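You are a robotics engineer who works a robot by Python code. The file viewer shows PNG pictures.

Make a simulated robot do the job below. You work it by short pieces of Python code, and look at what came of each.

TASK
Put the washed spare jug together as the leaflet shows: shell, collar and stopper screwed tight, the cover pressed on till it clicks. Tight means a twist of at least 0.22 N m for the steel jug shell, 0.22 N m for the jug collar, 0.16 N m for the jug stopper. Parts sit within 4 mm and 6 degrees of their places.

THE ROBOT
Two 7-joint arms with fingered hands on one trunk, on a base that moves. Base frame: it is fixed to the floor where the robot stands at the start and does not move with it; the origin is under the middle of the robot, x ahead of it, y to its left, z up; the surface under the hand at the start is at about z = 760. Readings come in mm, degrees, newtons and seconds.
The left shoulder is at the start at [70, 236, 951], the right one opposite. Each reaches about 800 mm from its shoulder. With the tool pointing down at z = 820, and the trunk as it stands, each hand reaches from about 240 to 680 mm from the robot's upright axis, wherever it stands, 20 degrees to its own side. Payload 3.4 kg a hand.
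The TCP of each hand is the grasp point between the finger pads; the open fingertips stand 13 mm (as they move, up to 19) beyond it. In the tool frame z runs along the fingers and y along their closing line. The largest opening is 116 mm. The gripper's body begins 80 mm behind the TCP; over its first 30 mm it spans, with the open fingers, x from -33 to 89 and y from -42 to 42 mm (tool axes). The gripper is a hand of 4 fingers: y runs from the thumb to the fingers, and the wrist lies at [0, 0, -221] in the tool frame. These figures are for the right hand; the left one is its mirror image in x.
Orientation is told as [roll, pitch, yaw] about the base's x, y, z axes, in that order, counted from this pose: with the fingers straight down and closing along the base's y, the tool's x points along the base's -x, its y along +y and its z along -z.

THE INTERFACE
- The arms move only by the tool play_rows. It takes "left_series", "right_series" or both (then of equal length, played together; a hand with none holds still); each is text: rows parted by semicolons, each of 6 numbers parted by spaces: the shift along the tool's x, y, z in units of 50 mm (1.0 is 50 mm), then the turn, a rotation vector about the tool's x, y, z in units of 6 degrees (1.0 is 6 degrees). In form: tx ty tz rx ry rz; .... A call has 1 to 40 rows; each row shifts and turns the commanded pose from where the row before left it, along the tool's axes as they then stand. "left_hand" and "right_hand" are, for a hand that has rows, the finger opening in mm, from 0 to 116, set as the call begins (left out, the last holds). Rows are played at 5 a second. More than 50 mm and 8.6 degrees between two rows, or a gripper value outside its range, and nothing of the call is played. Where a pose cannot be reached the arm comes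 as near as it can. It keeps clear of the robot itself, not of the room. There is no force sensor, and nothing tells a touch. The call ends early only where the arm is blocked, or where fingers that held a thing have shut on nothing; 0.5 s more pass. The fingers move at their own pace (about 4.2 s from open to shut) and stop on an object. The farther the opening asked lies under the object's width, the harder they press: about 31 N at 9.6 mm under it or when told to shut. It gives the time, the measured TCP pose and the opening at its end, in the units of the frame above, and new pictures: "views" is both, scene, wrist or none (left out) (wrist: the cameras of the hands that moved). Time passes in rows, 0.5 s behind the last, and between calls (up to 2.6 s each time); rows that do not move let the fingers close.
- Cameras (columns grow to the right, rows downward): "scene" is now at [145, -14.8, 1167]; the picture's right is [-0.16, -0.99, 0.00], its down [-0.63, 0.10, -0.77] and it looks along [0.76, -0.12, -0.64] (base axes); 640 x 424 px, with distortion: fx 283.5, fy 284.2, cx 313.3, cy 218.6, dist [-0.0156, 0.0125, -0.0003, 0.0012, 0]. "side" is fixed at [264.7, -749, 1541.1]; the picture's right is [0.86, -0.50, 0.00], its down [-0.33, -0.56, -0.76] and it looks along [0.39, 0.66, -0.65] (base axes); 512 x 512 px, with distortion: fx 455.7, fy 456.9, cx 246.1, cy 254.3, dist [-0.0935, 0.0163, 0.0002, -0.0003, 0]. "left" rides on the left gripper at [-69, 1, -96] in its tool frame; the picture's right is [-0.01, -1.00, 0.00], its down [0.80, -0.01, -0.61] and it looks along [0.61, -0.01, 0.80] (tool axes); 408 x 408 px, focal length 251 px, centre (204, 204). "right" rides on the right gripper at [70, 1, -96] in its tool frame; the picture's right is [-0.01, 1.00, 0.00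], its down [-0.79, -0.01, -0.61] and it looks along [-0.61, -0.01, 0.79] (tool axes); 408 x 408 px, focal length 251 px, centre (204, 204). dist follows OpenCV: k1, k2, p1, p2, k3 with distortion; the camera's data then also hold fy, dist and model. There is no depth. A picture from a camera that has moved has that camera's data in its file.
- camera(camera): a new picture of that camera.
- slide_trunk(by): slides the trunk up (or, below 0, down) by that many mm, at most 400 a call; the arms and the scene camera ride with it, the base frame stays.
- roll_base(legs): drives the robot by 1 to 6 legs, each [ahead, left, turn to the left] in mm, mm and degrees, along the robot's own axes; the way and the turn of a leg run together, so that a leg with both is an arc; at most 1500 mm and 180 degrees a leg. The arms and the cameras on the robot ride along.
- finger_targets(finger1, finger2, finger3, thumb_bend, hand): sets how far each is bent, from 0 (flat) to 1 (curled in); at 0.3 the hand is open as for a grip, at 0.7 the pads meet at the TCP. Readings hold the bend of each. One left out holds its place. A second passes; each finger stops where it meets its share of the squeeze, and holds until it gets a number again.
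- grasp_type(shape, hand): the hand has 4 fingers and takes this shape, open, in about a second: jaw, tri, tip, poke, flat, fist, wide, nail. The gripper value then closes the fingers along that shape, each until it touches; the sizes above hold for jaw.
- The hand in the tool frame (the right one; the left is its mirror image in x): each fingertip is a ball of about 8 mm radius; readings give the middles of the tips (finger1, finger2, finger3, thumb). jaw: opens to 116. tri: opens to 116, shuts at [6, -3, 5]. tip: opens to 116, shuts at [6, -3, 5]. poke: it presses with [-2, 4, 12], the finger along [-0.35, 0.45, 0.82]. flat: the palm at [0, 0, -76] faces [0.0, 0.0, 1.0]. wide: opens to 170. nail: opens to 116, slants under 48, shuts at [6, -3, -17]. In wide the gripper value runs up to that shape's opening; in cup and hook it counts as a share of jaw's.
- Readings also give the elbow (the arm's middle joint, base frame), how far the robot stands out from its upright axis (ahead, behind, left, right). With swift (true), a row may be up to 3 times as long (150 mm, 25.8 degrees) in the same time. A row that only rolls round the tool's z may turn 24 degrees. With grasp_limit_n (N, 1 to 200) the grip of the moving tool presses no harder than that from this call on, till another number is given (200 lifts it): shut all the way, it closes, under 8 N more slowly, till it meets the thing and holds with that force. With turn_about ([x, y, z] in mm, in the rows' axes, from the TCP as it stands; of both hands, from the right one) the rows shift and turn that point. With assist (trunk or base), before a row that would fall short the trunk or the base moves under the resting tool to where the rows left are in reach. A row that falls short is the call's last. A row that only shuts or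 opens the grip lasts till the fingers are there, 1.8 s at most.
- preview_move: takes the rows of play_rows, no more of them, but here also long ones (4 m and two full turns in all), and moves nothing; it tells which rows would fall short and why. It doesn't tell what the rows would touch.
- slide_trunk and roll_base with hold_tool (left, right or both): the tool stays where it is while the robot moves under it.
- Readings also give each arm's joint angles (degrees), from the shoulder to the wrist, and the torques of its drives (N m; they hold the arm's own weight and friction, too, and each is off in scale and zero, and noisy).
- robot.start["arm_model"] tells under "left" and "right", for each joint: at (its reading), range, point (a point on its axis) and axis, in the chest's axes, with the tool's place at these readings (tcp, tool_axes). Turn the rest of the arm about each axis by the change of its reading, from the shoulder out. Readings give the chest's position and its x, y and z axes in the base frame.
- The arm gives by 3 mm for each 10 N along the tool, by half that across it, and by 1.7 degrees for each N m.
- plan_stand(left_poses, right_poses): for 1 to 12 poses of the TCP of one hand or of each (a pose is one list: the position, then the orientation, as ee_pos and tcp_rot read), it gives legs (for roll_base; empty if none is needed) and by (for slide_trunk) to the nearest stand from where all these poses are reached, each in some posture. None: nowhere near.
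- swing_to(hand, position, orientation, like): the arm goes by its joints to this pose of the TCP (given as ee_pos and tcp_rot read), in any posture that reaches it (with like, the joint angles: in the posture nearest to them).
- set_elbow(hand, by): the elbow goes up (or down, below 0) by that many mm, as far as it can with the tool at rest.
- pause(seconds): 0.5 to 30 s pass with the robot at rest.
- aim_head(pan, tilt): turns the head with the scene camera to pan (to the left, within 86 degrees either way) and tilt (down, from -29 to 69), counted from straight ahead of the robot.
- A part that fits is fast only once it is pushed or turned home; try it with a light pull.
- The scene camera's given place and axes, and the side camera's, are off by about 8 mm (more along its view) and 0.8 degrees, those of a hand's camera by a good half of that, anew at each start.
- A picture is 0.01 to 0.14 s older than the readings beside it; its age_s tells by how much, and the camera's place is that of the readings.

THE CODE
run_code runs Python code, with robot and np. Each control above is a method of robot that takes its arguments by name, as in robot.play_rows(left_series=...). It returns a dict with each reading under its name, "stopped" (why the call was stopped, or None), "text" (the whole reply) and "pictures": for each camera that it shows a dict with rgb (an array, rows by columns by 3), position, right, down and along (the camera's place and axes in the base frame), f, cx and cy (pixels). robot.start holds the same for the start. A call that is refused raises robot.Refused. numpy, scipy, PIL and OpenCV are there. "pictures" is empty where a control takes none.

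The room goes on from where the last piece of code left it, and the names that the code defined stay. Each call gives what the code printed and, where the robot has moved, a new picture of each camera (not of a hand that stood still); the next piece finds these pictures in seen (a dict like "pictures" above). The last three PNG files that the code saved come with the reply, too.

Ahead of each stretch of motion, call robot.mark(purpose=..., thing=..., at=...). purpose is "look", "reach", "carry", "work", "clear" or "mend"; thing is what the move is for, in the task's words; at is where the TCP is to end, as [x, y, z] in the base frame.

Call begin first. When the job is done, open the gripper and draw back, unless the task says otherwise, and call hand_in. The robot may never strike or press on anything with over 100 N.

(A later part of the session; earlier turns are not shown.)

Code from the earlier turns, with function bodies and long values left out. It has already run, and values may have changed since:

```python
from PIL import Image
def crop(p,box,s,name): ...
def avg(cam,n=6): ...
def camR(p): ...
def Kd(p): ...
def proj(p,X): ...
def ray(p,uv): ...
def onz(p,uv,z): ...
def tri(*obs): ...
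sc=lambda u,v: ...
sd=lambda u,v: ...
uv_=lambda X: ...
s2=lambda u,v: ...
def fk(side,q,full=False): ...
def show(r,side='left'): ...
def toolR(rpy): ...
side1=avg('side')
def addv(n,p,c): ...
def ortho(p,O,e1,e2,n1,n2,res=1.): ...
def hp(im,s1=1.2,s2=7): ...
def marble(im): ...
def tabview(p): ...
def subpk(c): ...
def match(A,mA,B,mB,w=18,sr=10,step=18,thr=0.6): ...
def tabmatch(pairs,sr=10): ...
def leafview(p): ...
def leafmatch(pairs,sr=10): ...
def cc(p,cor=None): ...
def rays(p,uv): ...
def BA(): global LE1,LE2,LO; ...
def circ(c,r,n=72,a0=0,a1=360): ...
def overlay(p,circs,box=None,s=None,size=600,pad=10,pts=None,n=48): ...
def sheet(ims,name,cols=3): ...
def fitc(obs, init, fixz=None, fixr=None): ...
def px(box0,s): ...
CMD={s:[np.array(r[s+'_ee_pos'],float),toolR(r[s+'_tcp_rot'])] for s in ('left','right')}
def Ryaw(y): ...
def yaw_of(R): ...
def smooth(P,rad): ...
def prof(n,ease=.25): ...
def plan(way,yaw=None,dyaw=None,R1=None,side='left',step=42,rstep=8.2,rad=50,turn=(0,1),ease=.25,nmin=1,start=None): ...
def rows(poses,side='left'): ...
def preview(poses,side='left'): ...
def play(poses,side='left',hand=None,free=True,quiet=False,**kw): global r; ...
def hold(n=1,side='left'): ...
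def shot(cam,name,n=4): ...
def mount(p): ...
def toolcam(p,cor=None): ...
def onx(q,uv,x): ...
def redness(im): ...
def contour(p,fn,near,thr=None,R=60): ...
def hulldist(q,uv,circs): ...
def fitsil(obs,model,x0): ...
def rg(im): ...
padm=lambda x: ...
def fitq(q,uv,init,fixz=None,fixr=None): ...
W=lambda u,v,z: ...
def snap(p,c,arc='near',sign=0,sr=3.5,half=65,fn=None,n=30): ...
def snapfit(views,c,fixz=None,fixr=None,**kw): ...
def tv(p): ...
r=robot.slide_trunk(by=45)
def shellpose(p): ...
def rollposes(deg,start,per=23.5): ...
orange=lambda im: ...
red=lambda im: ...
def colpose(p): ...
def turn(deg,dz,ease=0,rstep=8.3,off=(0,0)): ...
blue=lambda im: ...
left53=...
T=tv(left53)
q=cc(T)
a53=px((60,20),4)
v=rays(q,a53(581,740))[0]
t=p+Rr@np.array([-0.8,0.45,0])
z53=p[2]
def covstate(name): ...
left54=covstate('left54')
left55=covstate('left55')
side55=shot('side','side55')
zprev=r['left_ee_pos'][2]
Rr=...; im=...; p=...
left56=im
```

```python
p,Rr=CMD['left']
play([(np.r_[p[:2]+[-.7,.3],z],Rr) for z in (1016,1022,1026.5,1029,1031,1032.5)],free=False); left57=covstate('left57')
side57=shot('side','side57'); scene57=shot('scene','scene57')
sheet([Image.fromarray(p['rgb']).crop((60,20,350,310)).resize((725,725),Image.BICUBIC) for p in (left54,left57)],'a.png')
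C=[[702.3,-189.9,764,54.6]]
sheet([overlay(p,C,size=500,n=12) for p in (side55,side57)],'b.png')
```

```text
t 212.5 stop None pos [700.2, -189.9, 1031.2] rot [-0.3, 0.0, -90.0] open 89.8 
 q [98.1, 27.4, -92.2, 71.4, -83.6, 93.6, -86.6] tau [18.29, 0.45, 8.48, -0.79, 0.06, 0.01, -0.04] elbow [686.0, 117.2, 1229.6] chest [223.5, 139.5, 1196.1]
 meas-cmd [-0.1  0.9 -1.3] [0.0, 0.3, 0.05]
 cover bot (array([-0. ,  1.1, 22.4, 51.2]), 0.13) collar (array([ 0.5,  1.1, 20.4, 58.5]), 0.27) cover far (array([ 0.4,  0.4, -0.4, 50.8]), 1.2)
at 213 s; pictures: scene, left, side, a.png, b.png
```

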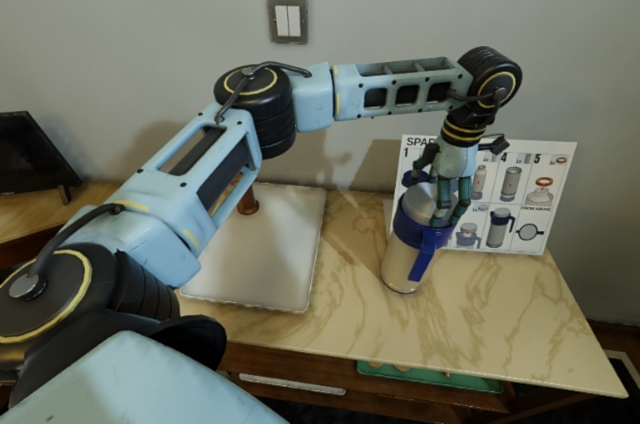

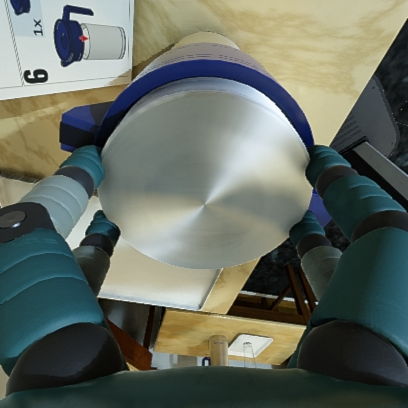

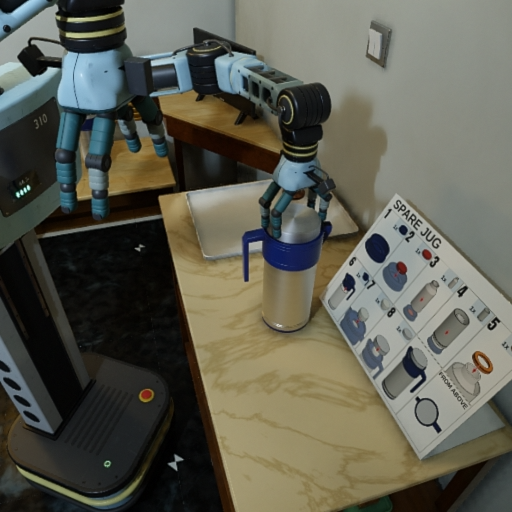

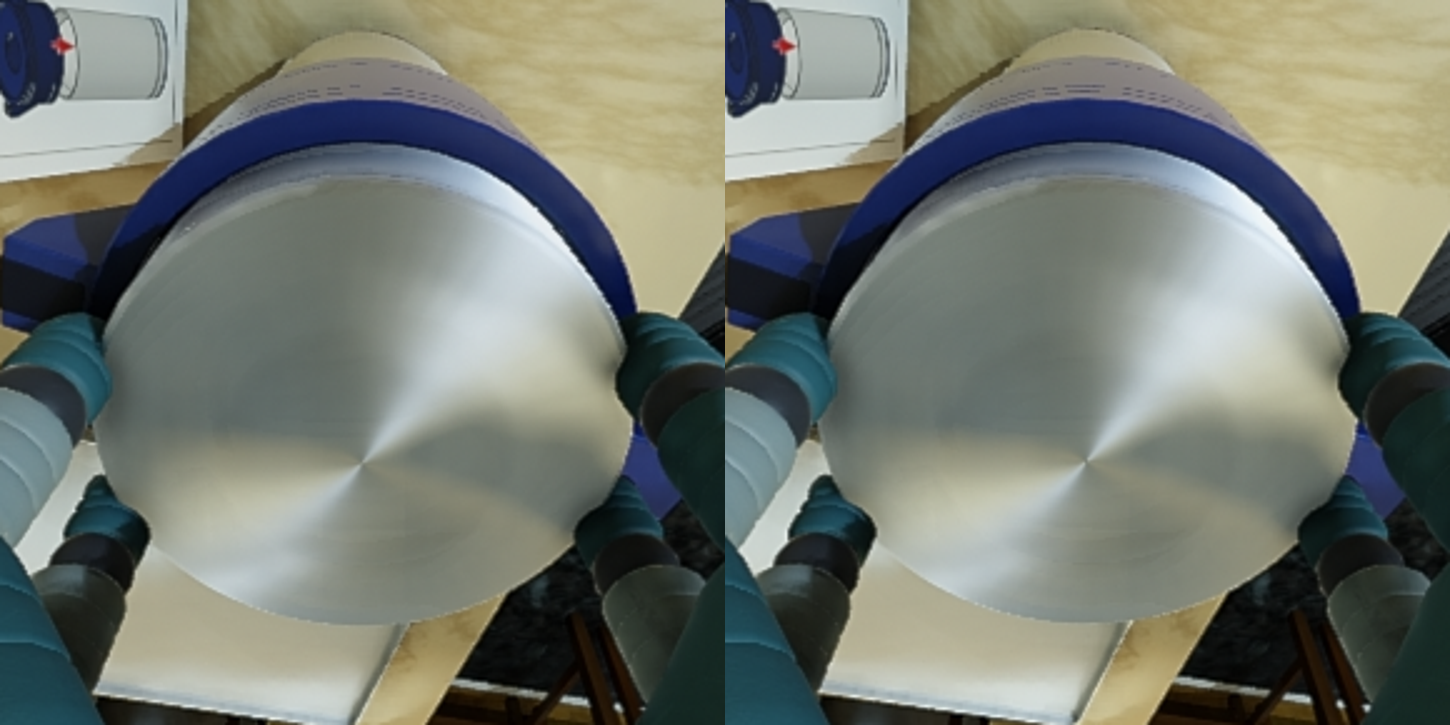

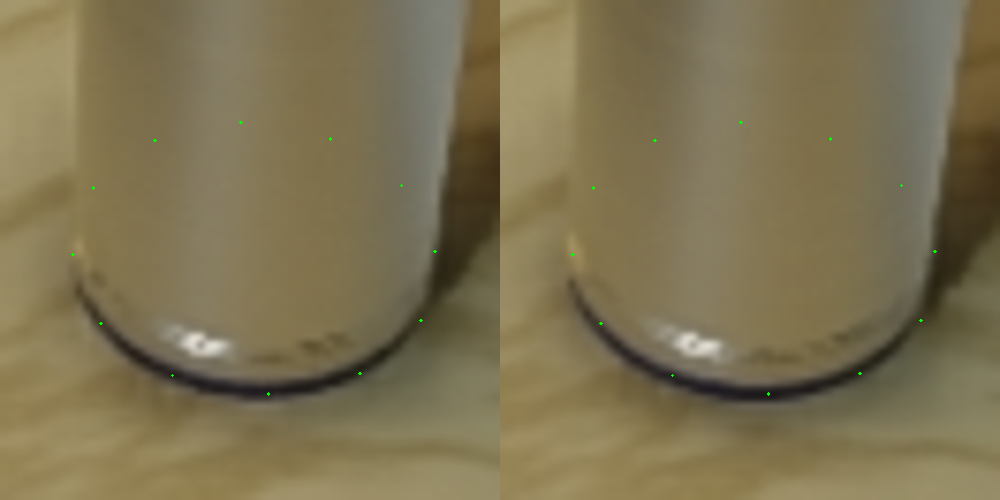

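```python
p,Rr=CMD['left']
play([(np.r_[p[:2],z],Rr) for z in (1030.5,1028.5,1026.5)],free=False)
robot.mark(purpose='clear',thing='assembled spare jug',at=[640,30,1130])
p,Rr=CMD['left']; up=(np.r_[p[:2],1028.],Rr)
ps=[up,up,up]+plan([[p[0],p[1],1085],[640,30,1130]],start=up,rad=35,step=40,ease=.35)
play(ps,hand=120)
sideF=shot('side','sideF',6); sceneF=shot('scene','sceneF',6); rightF=shot('right','rightF',6)
crop(sideF,(175,140,375,345),5,'a.png')
C=[[700.8,-190.5,1009.7,58.5],[700.8,-190.5,1029.5,50.8],[700.8,-190.5,764,54.6]]
sheet([overlay(p,C,size=750,n=20,pad=18) for p in (sceneF,sideF)],'b.png')
Image.fromarray(np.clip(abs(sideF['rgb'].astype(int)-side1['rgb'].astype(int))*3,0,255).astype(np.uint8)).resize((1024,1024)).save('c.png')
```

```text
t 213.4 stop None pos [699.2, -190.2, 1028.3] rot [0.0, 0.0, -90.0] open 89.7 
 q [97.8, 27.4, -92.4, 71.2, -83.9, 93.3, -86.8] tau [13.0, 0.07, 4.91, -1.3, -0.25, 0.0, 0.02] elbow [685.8, 116.1, 1232.0] chest [220.5, 140.0, 1196.6]
 meas-cmd [-1.1  0.6  1.8] [-0.0, -0.0, 0.05]
t 216.7 stop None pos [639.3, 31.1, 1130.2] rot [-0.1, -0.1, -90.1] open 119.9 
 q [111.4, 67.7, -81.9, 123.4, -67.0, 108.1, -70.7] tau [7.69, -1.71, 5.13, -1.98, 0.06, 0.0, -0.05] elbow [705.6, 311.4, 1249.0] chest [222.5, 142.6, 1196.1]
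 meas-cmd [-0.7  1.1  0.2] [-0.1, 0.1, -0.05]
at 217 s; pictures: scene, left, side, a.png, b.png, c.png
```

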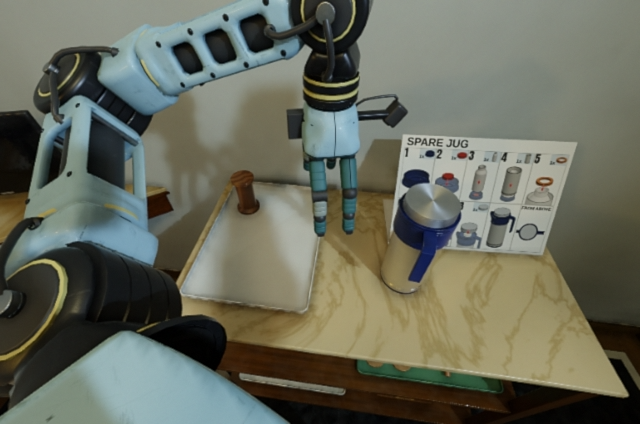

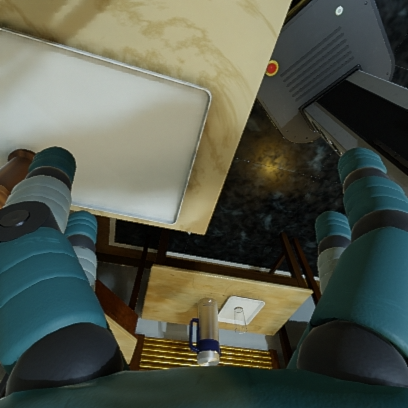

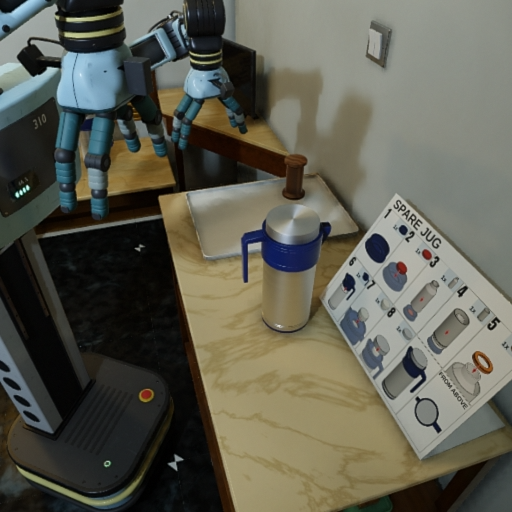

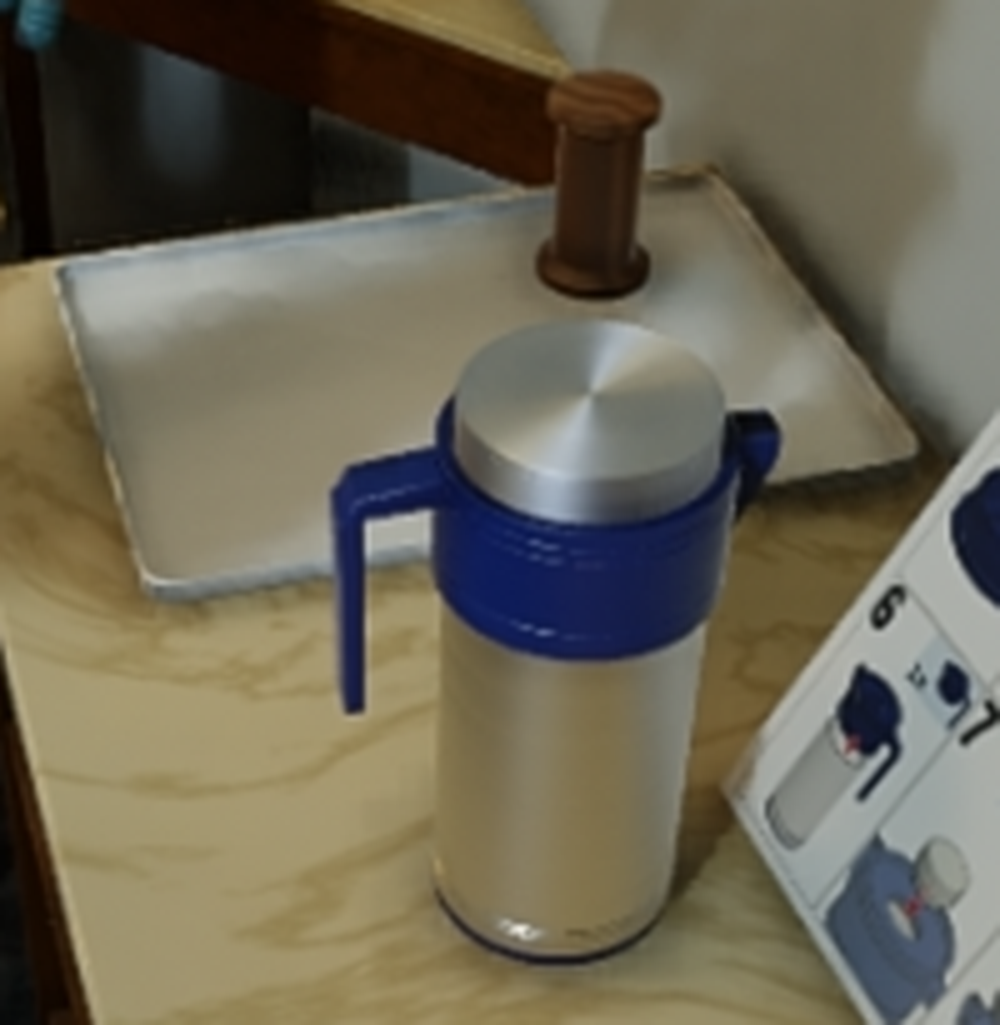

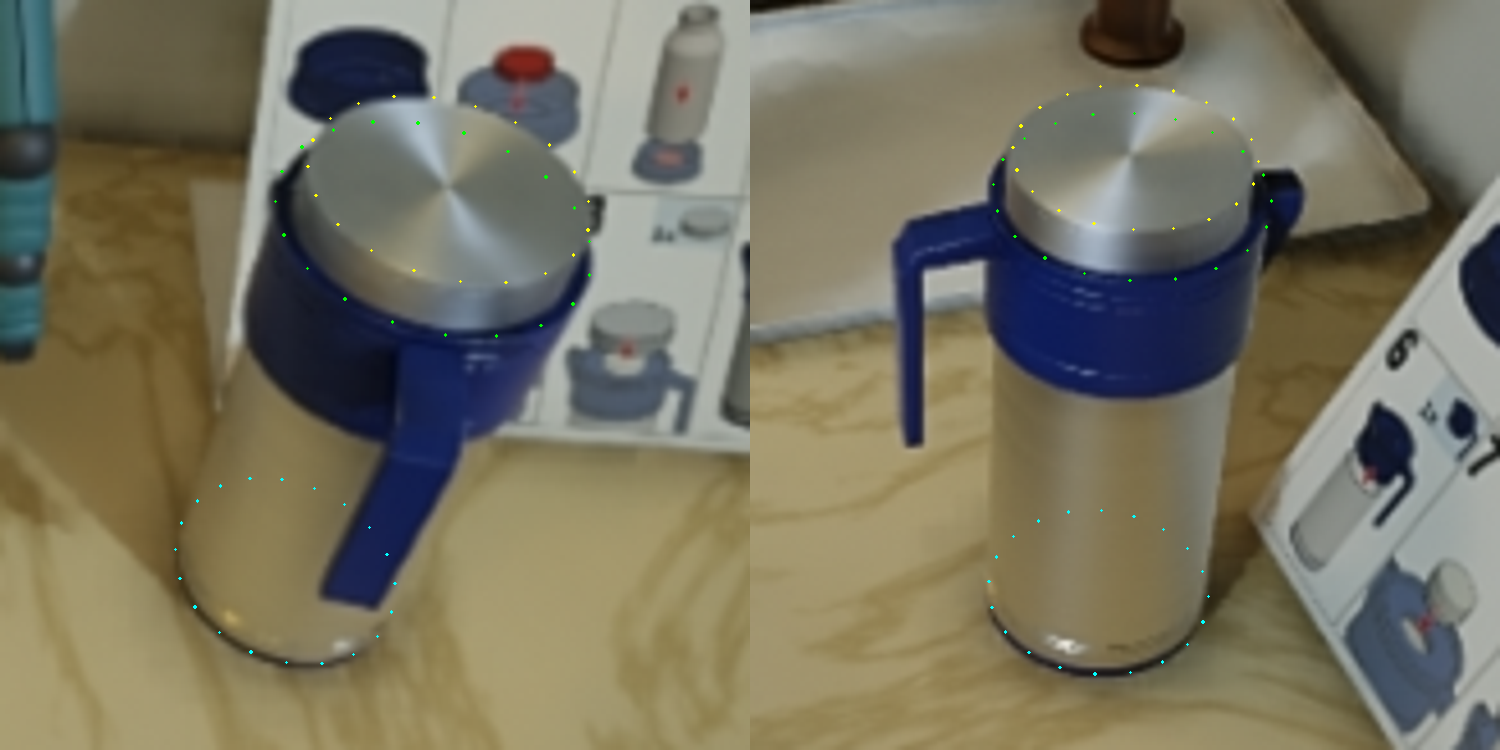

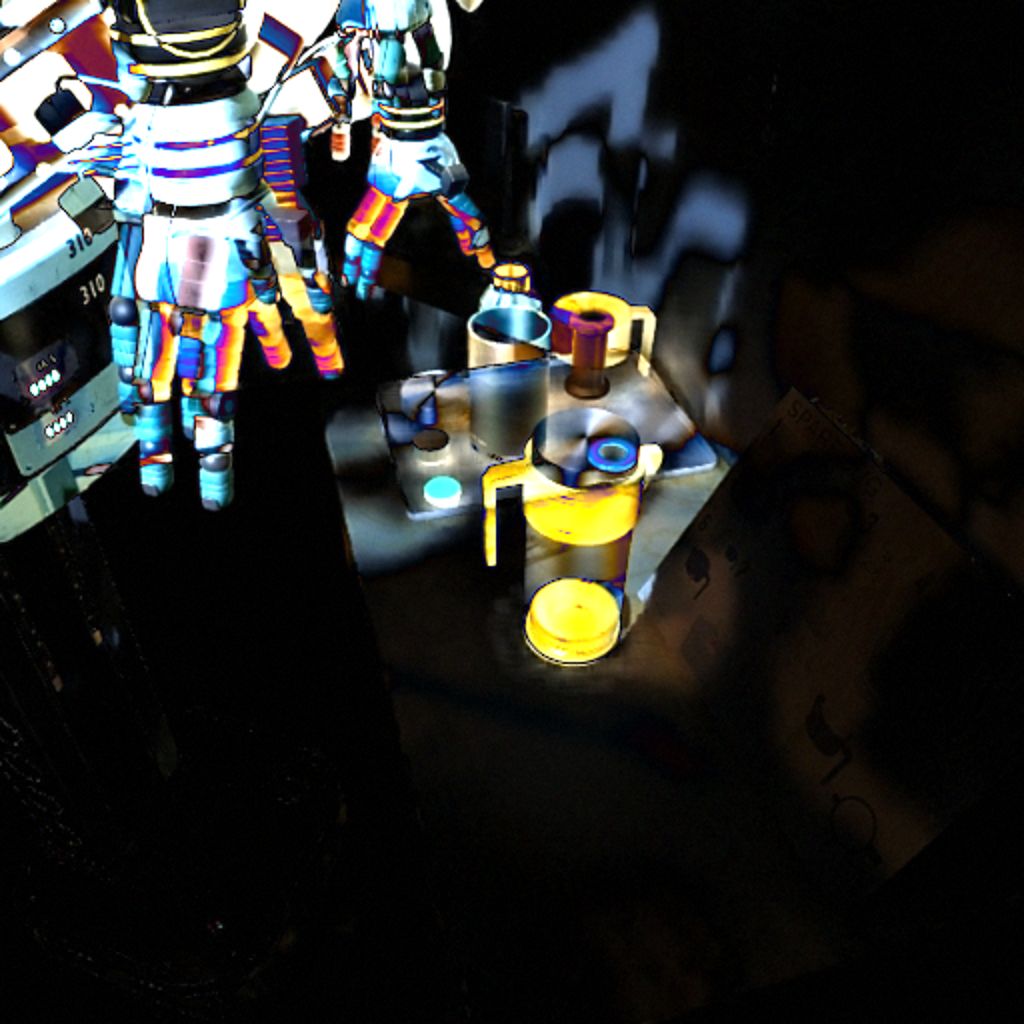

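Request:
hand_in()

```text
Handed in.
```

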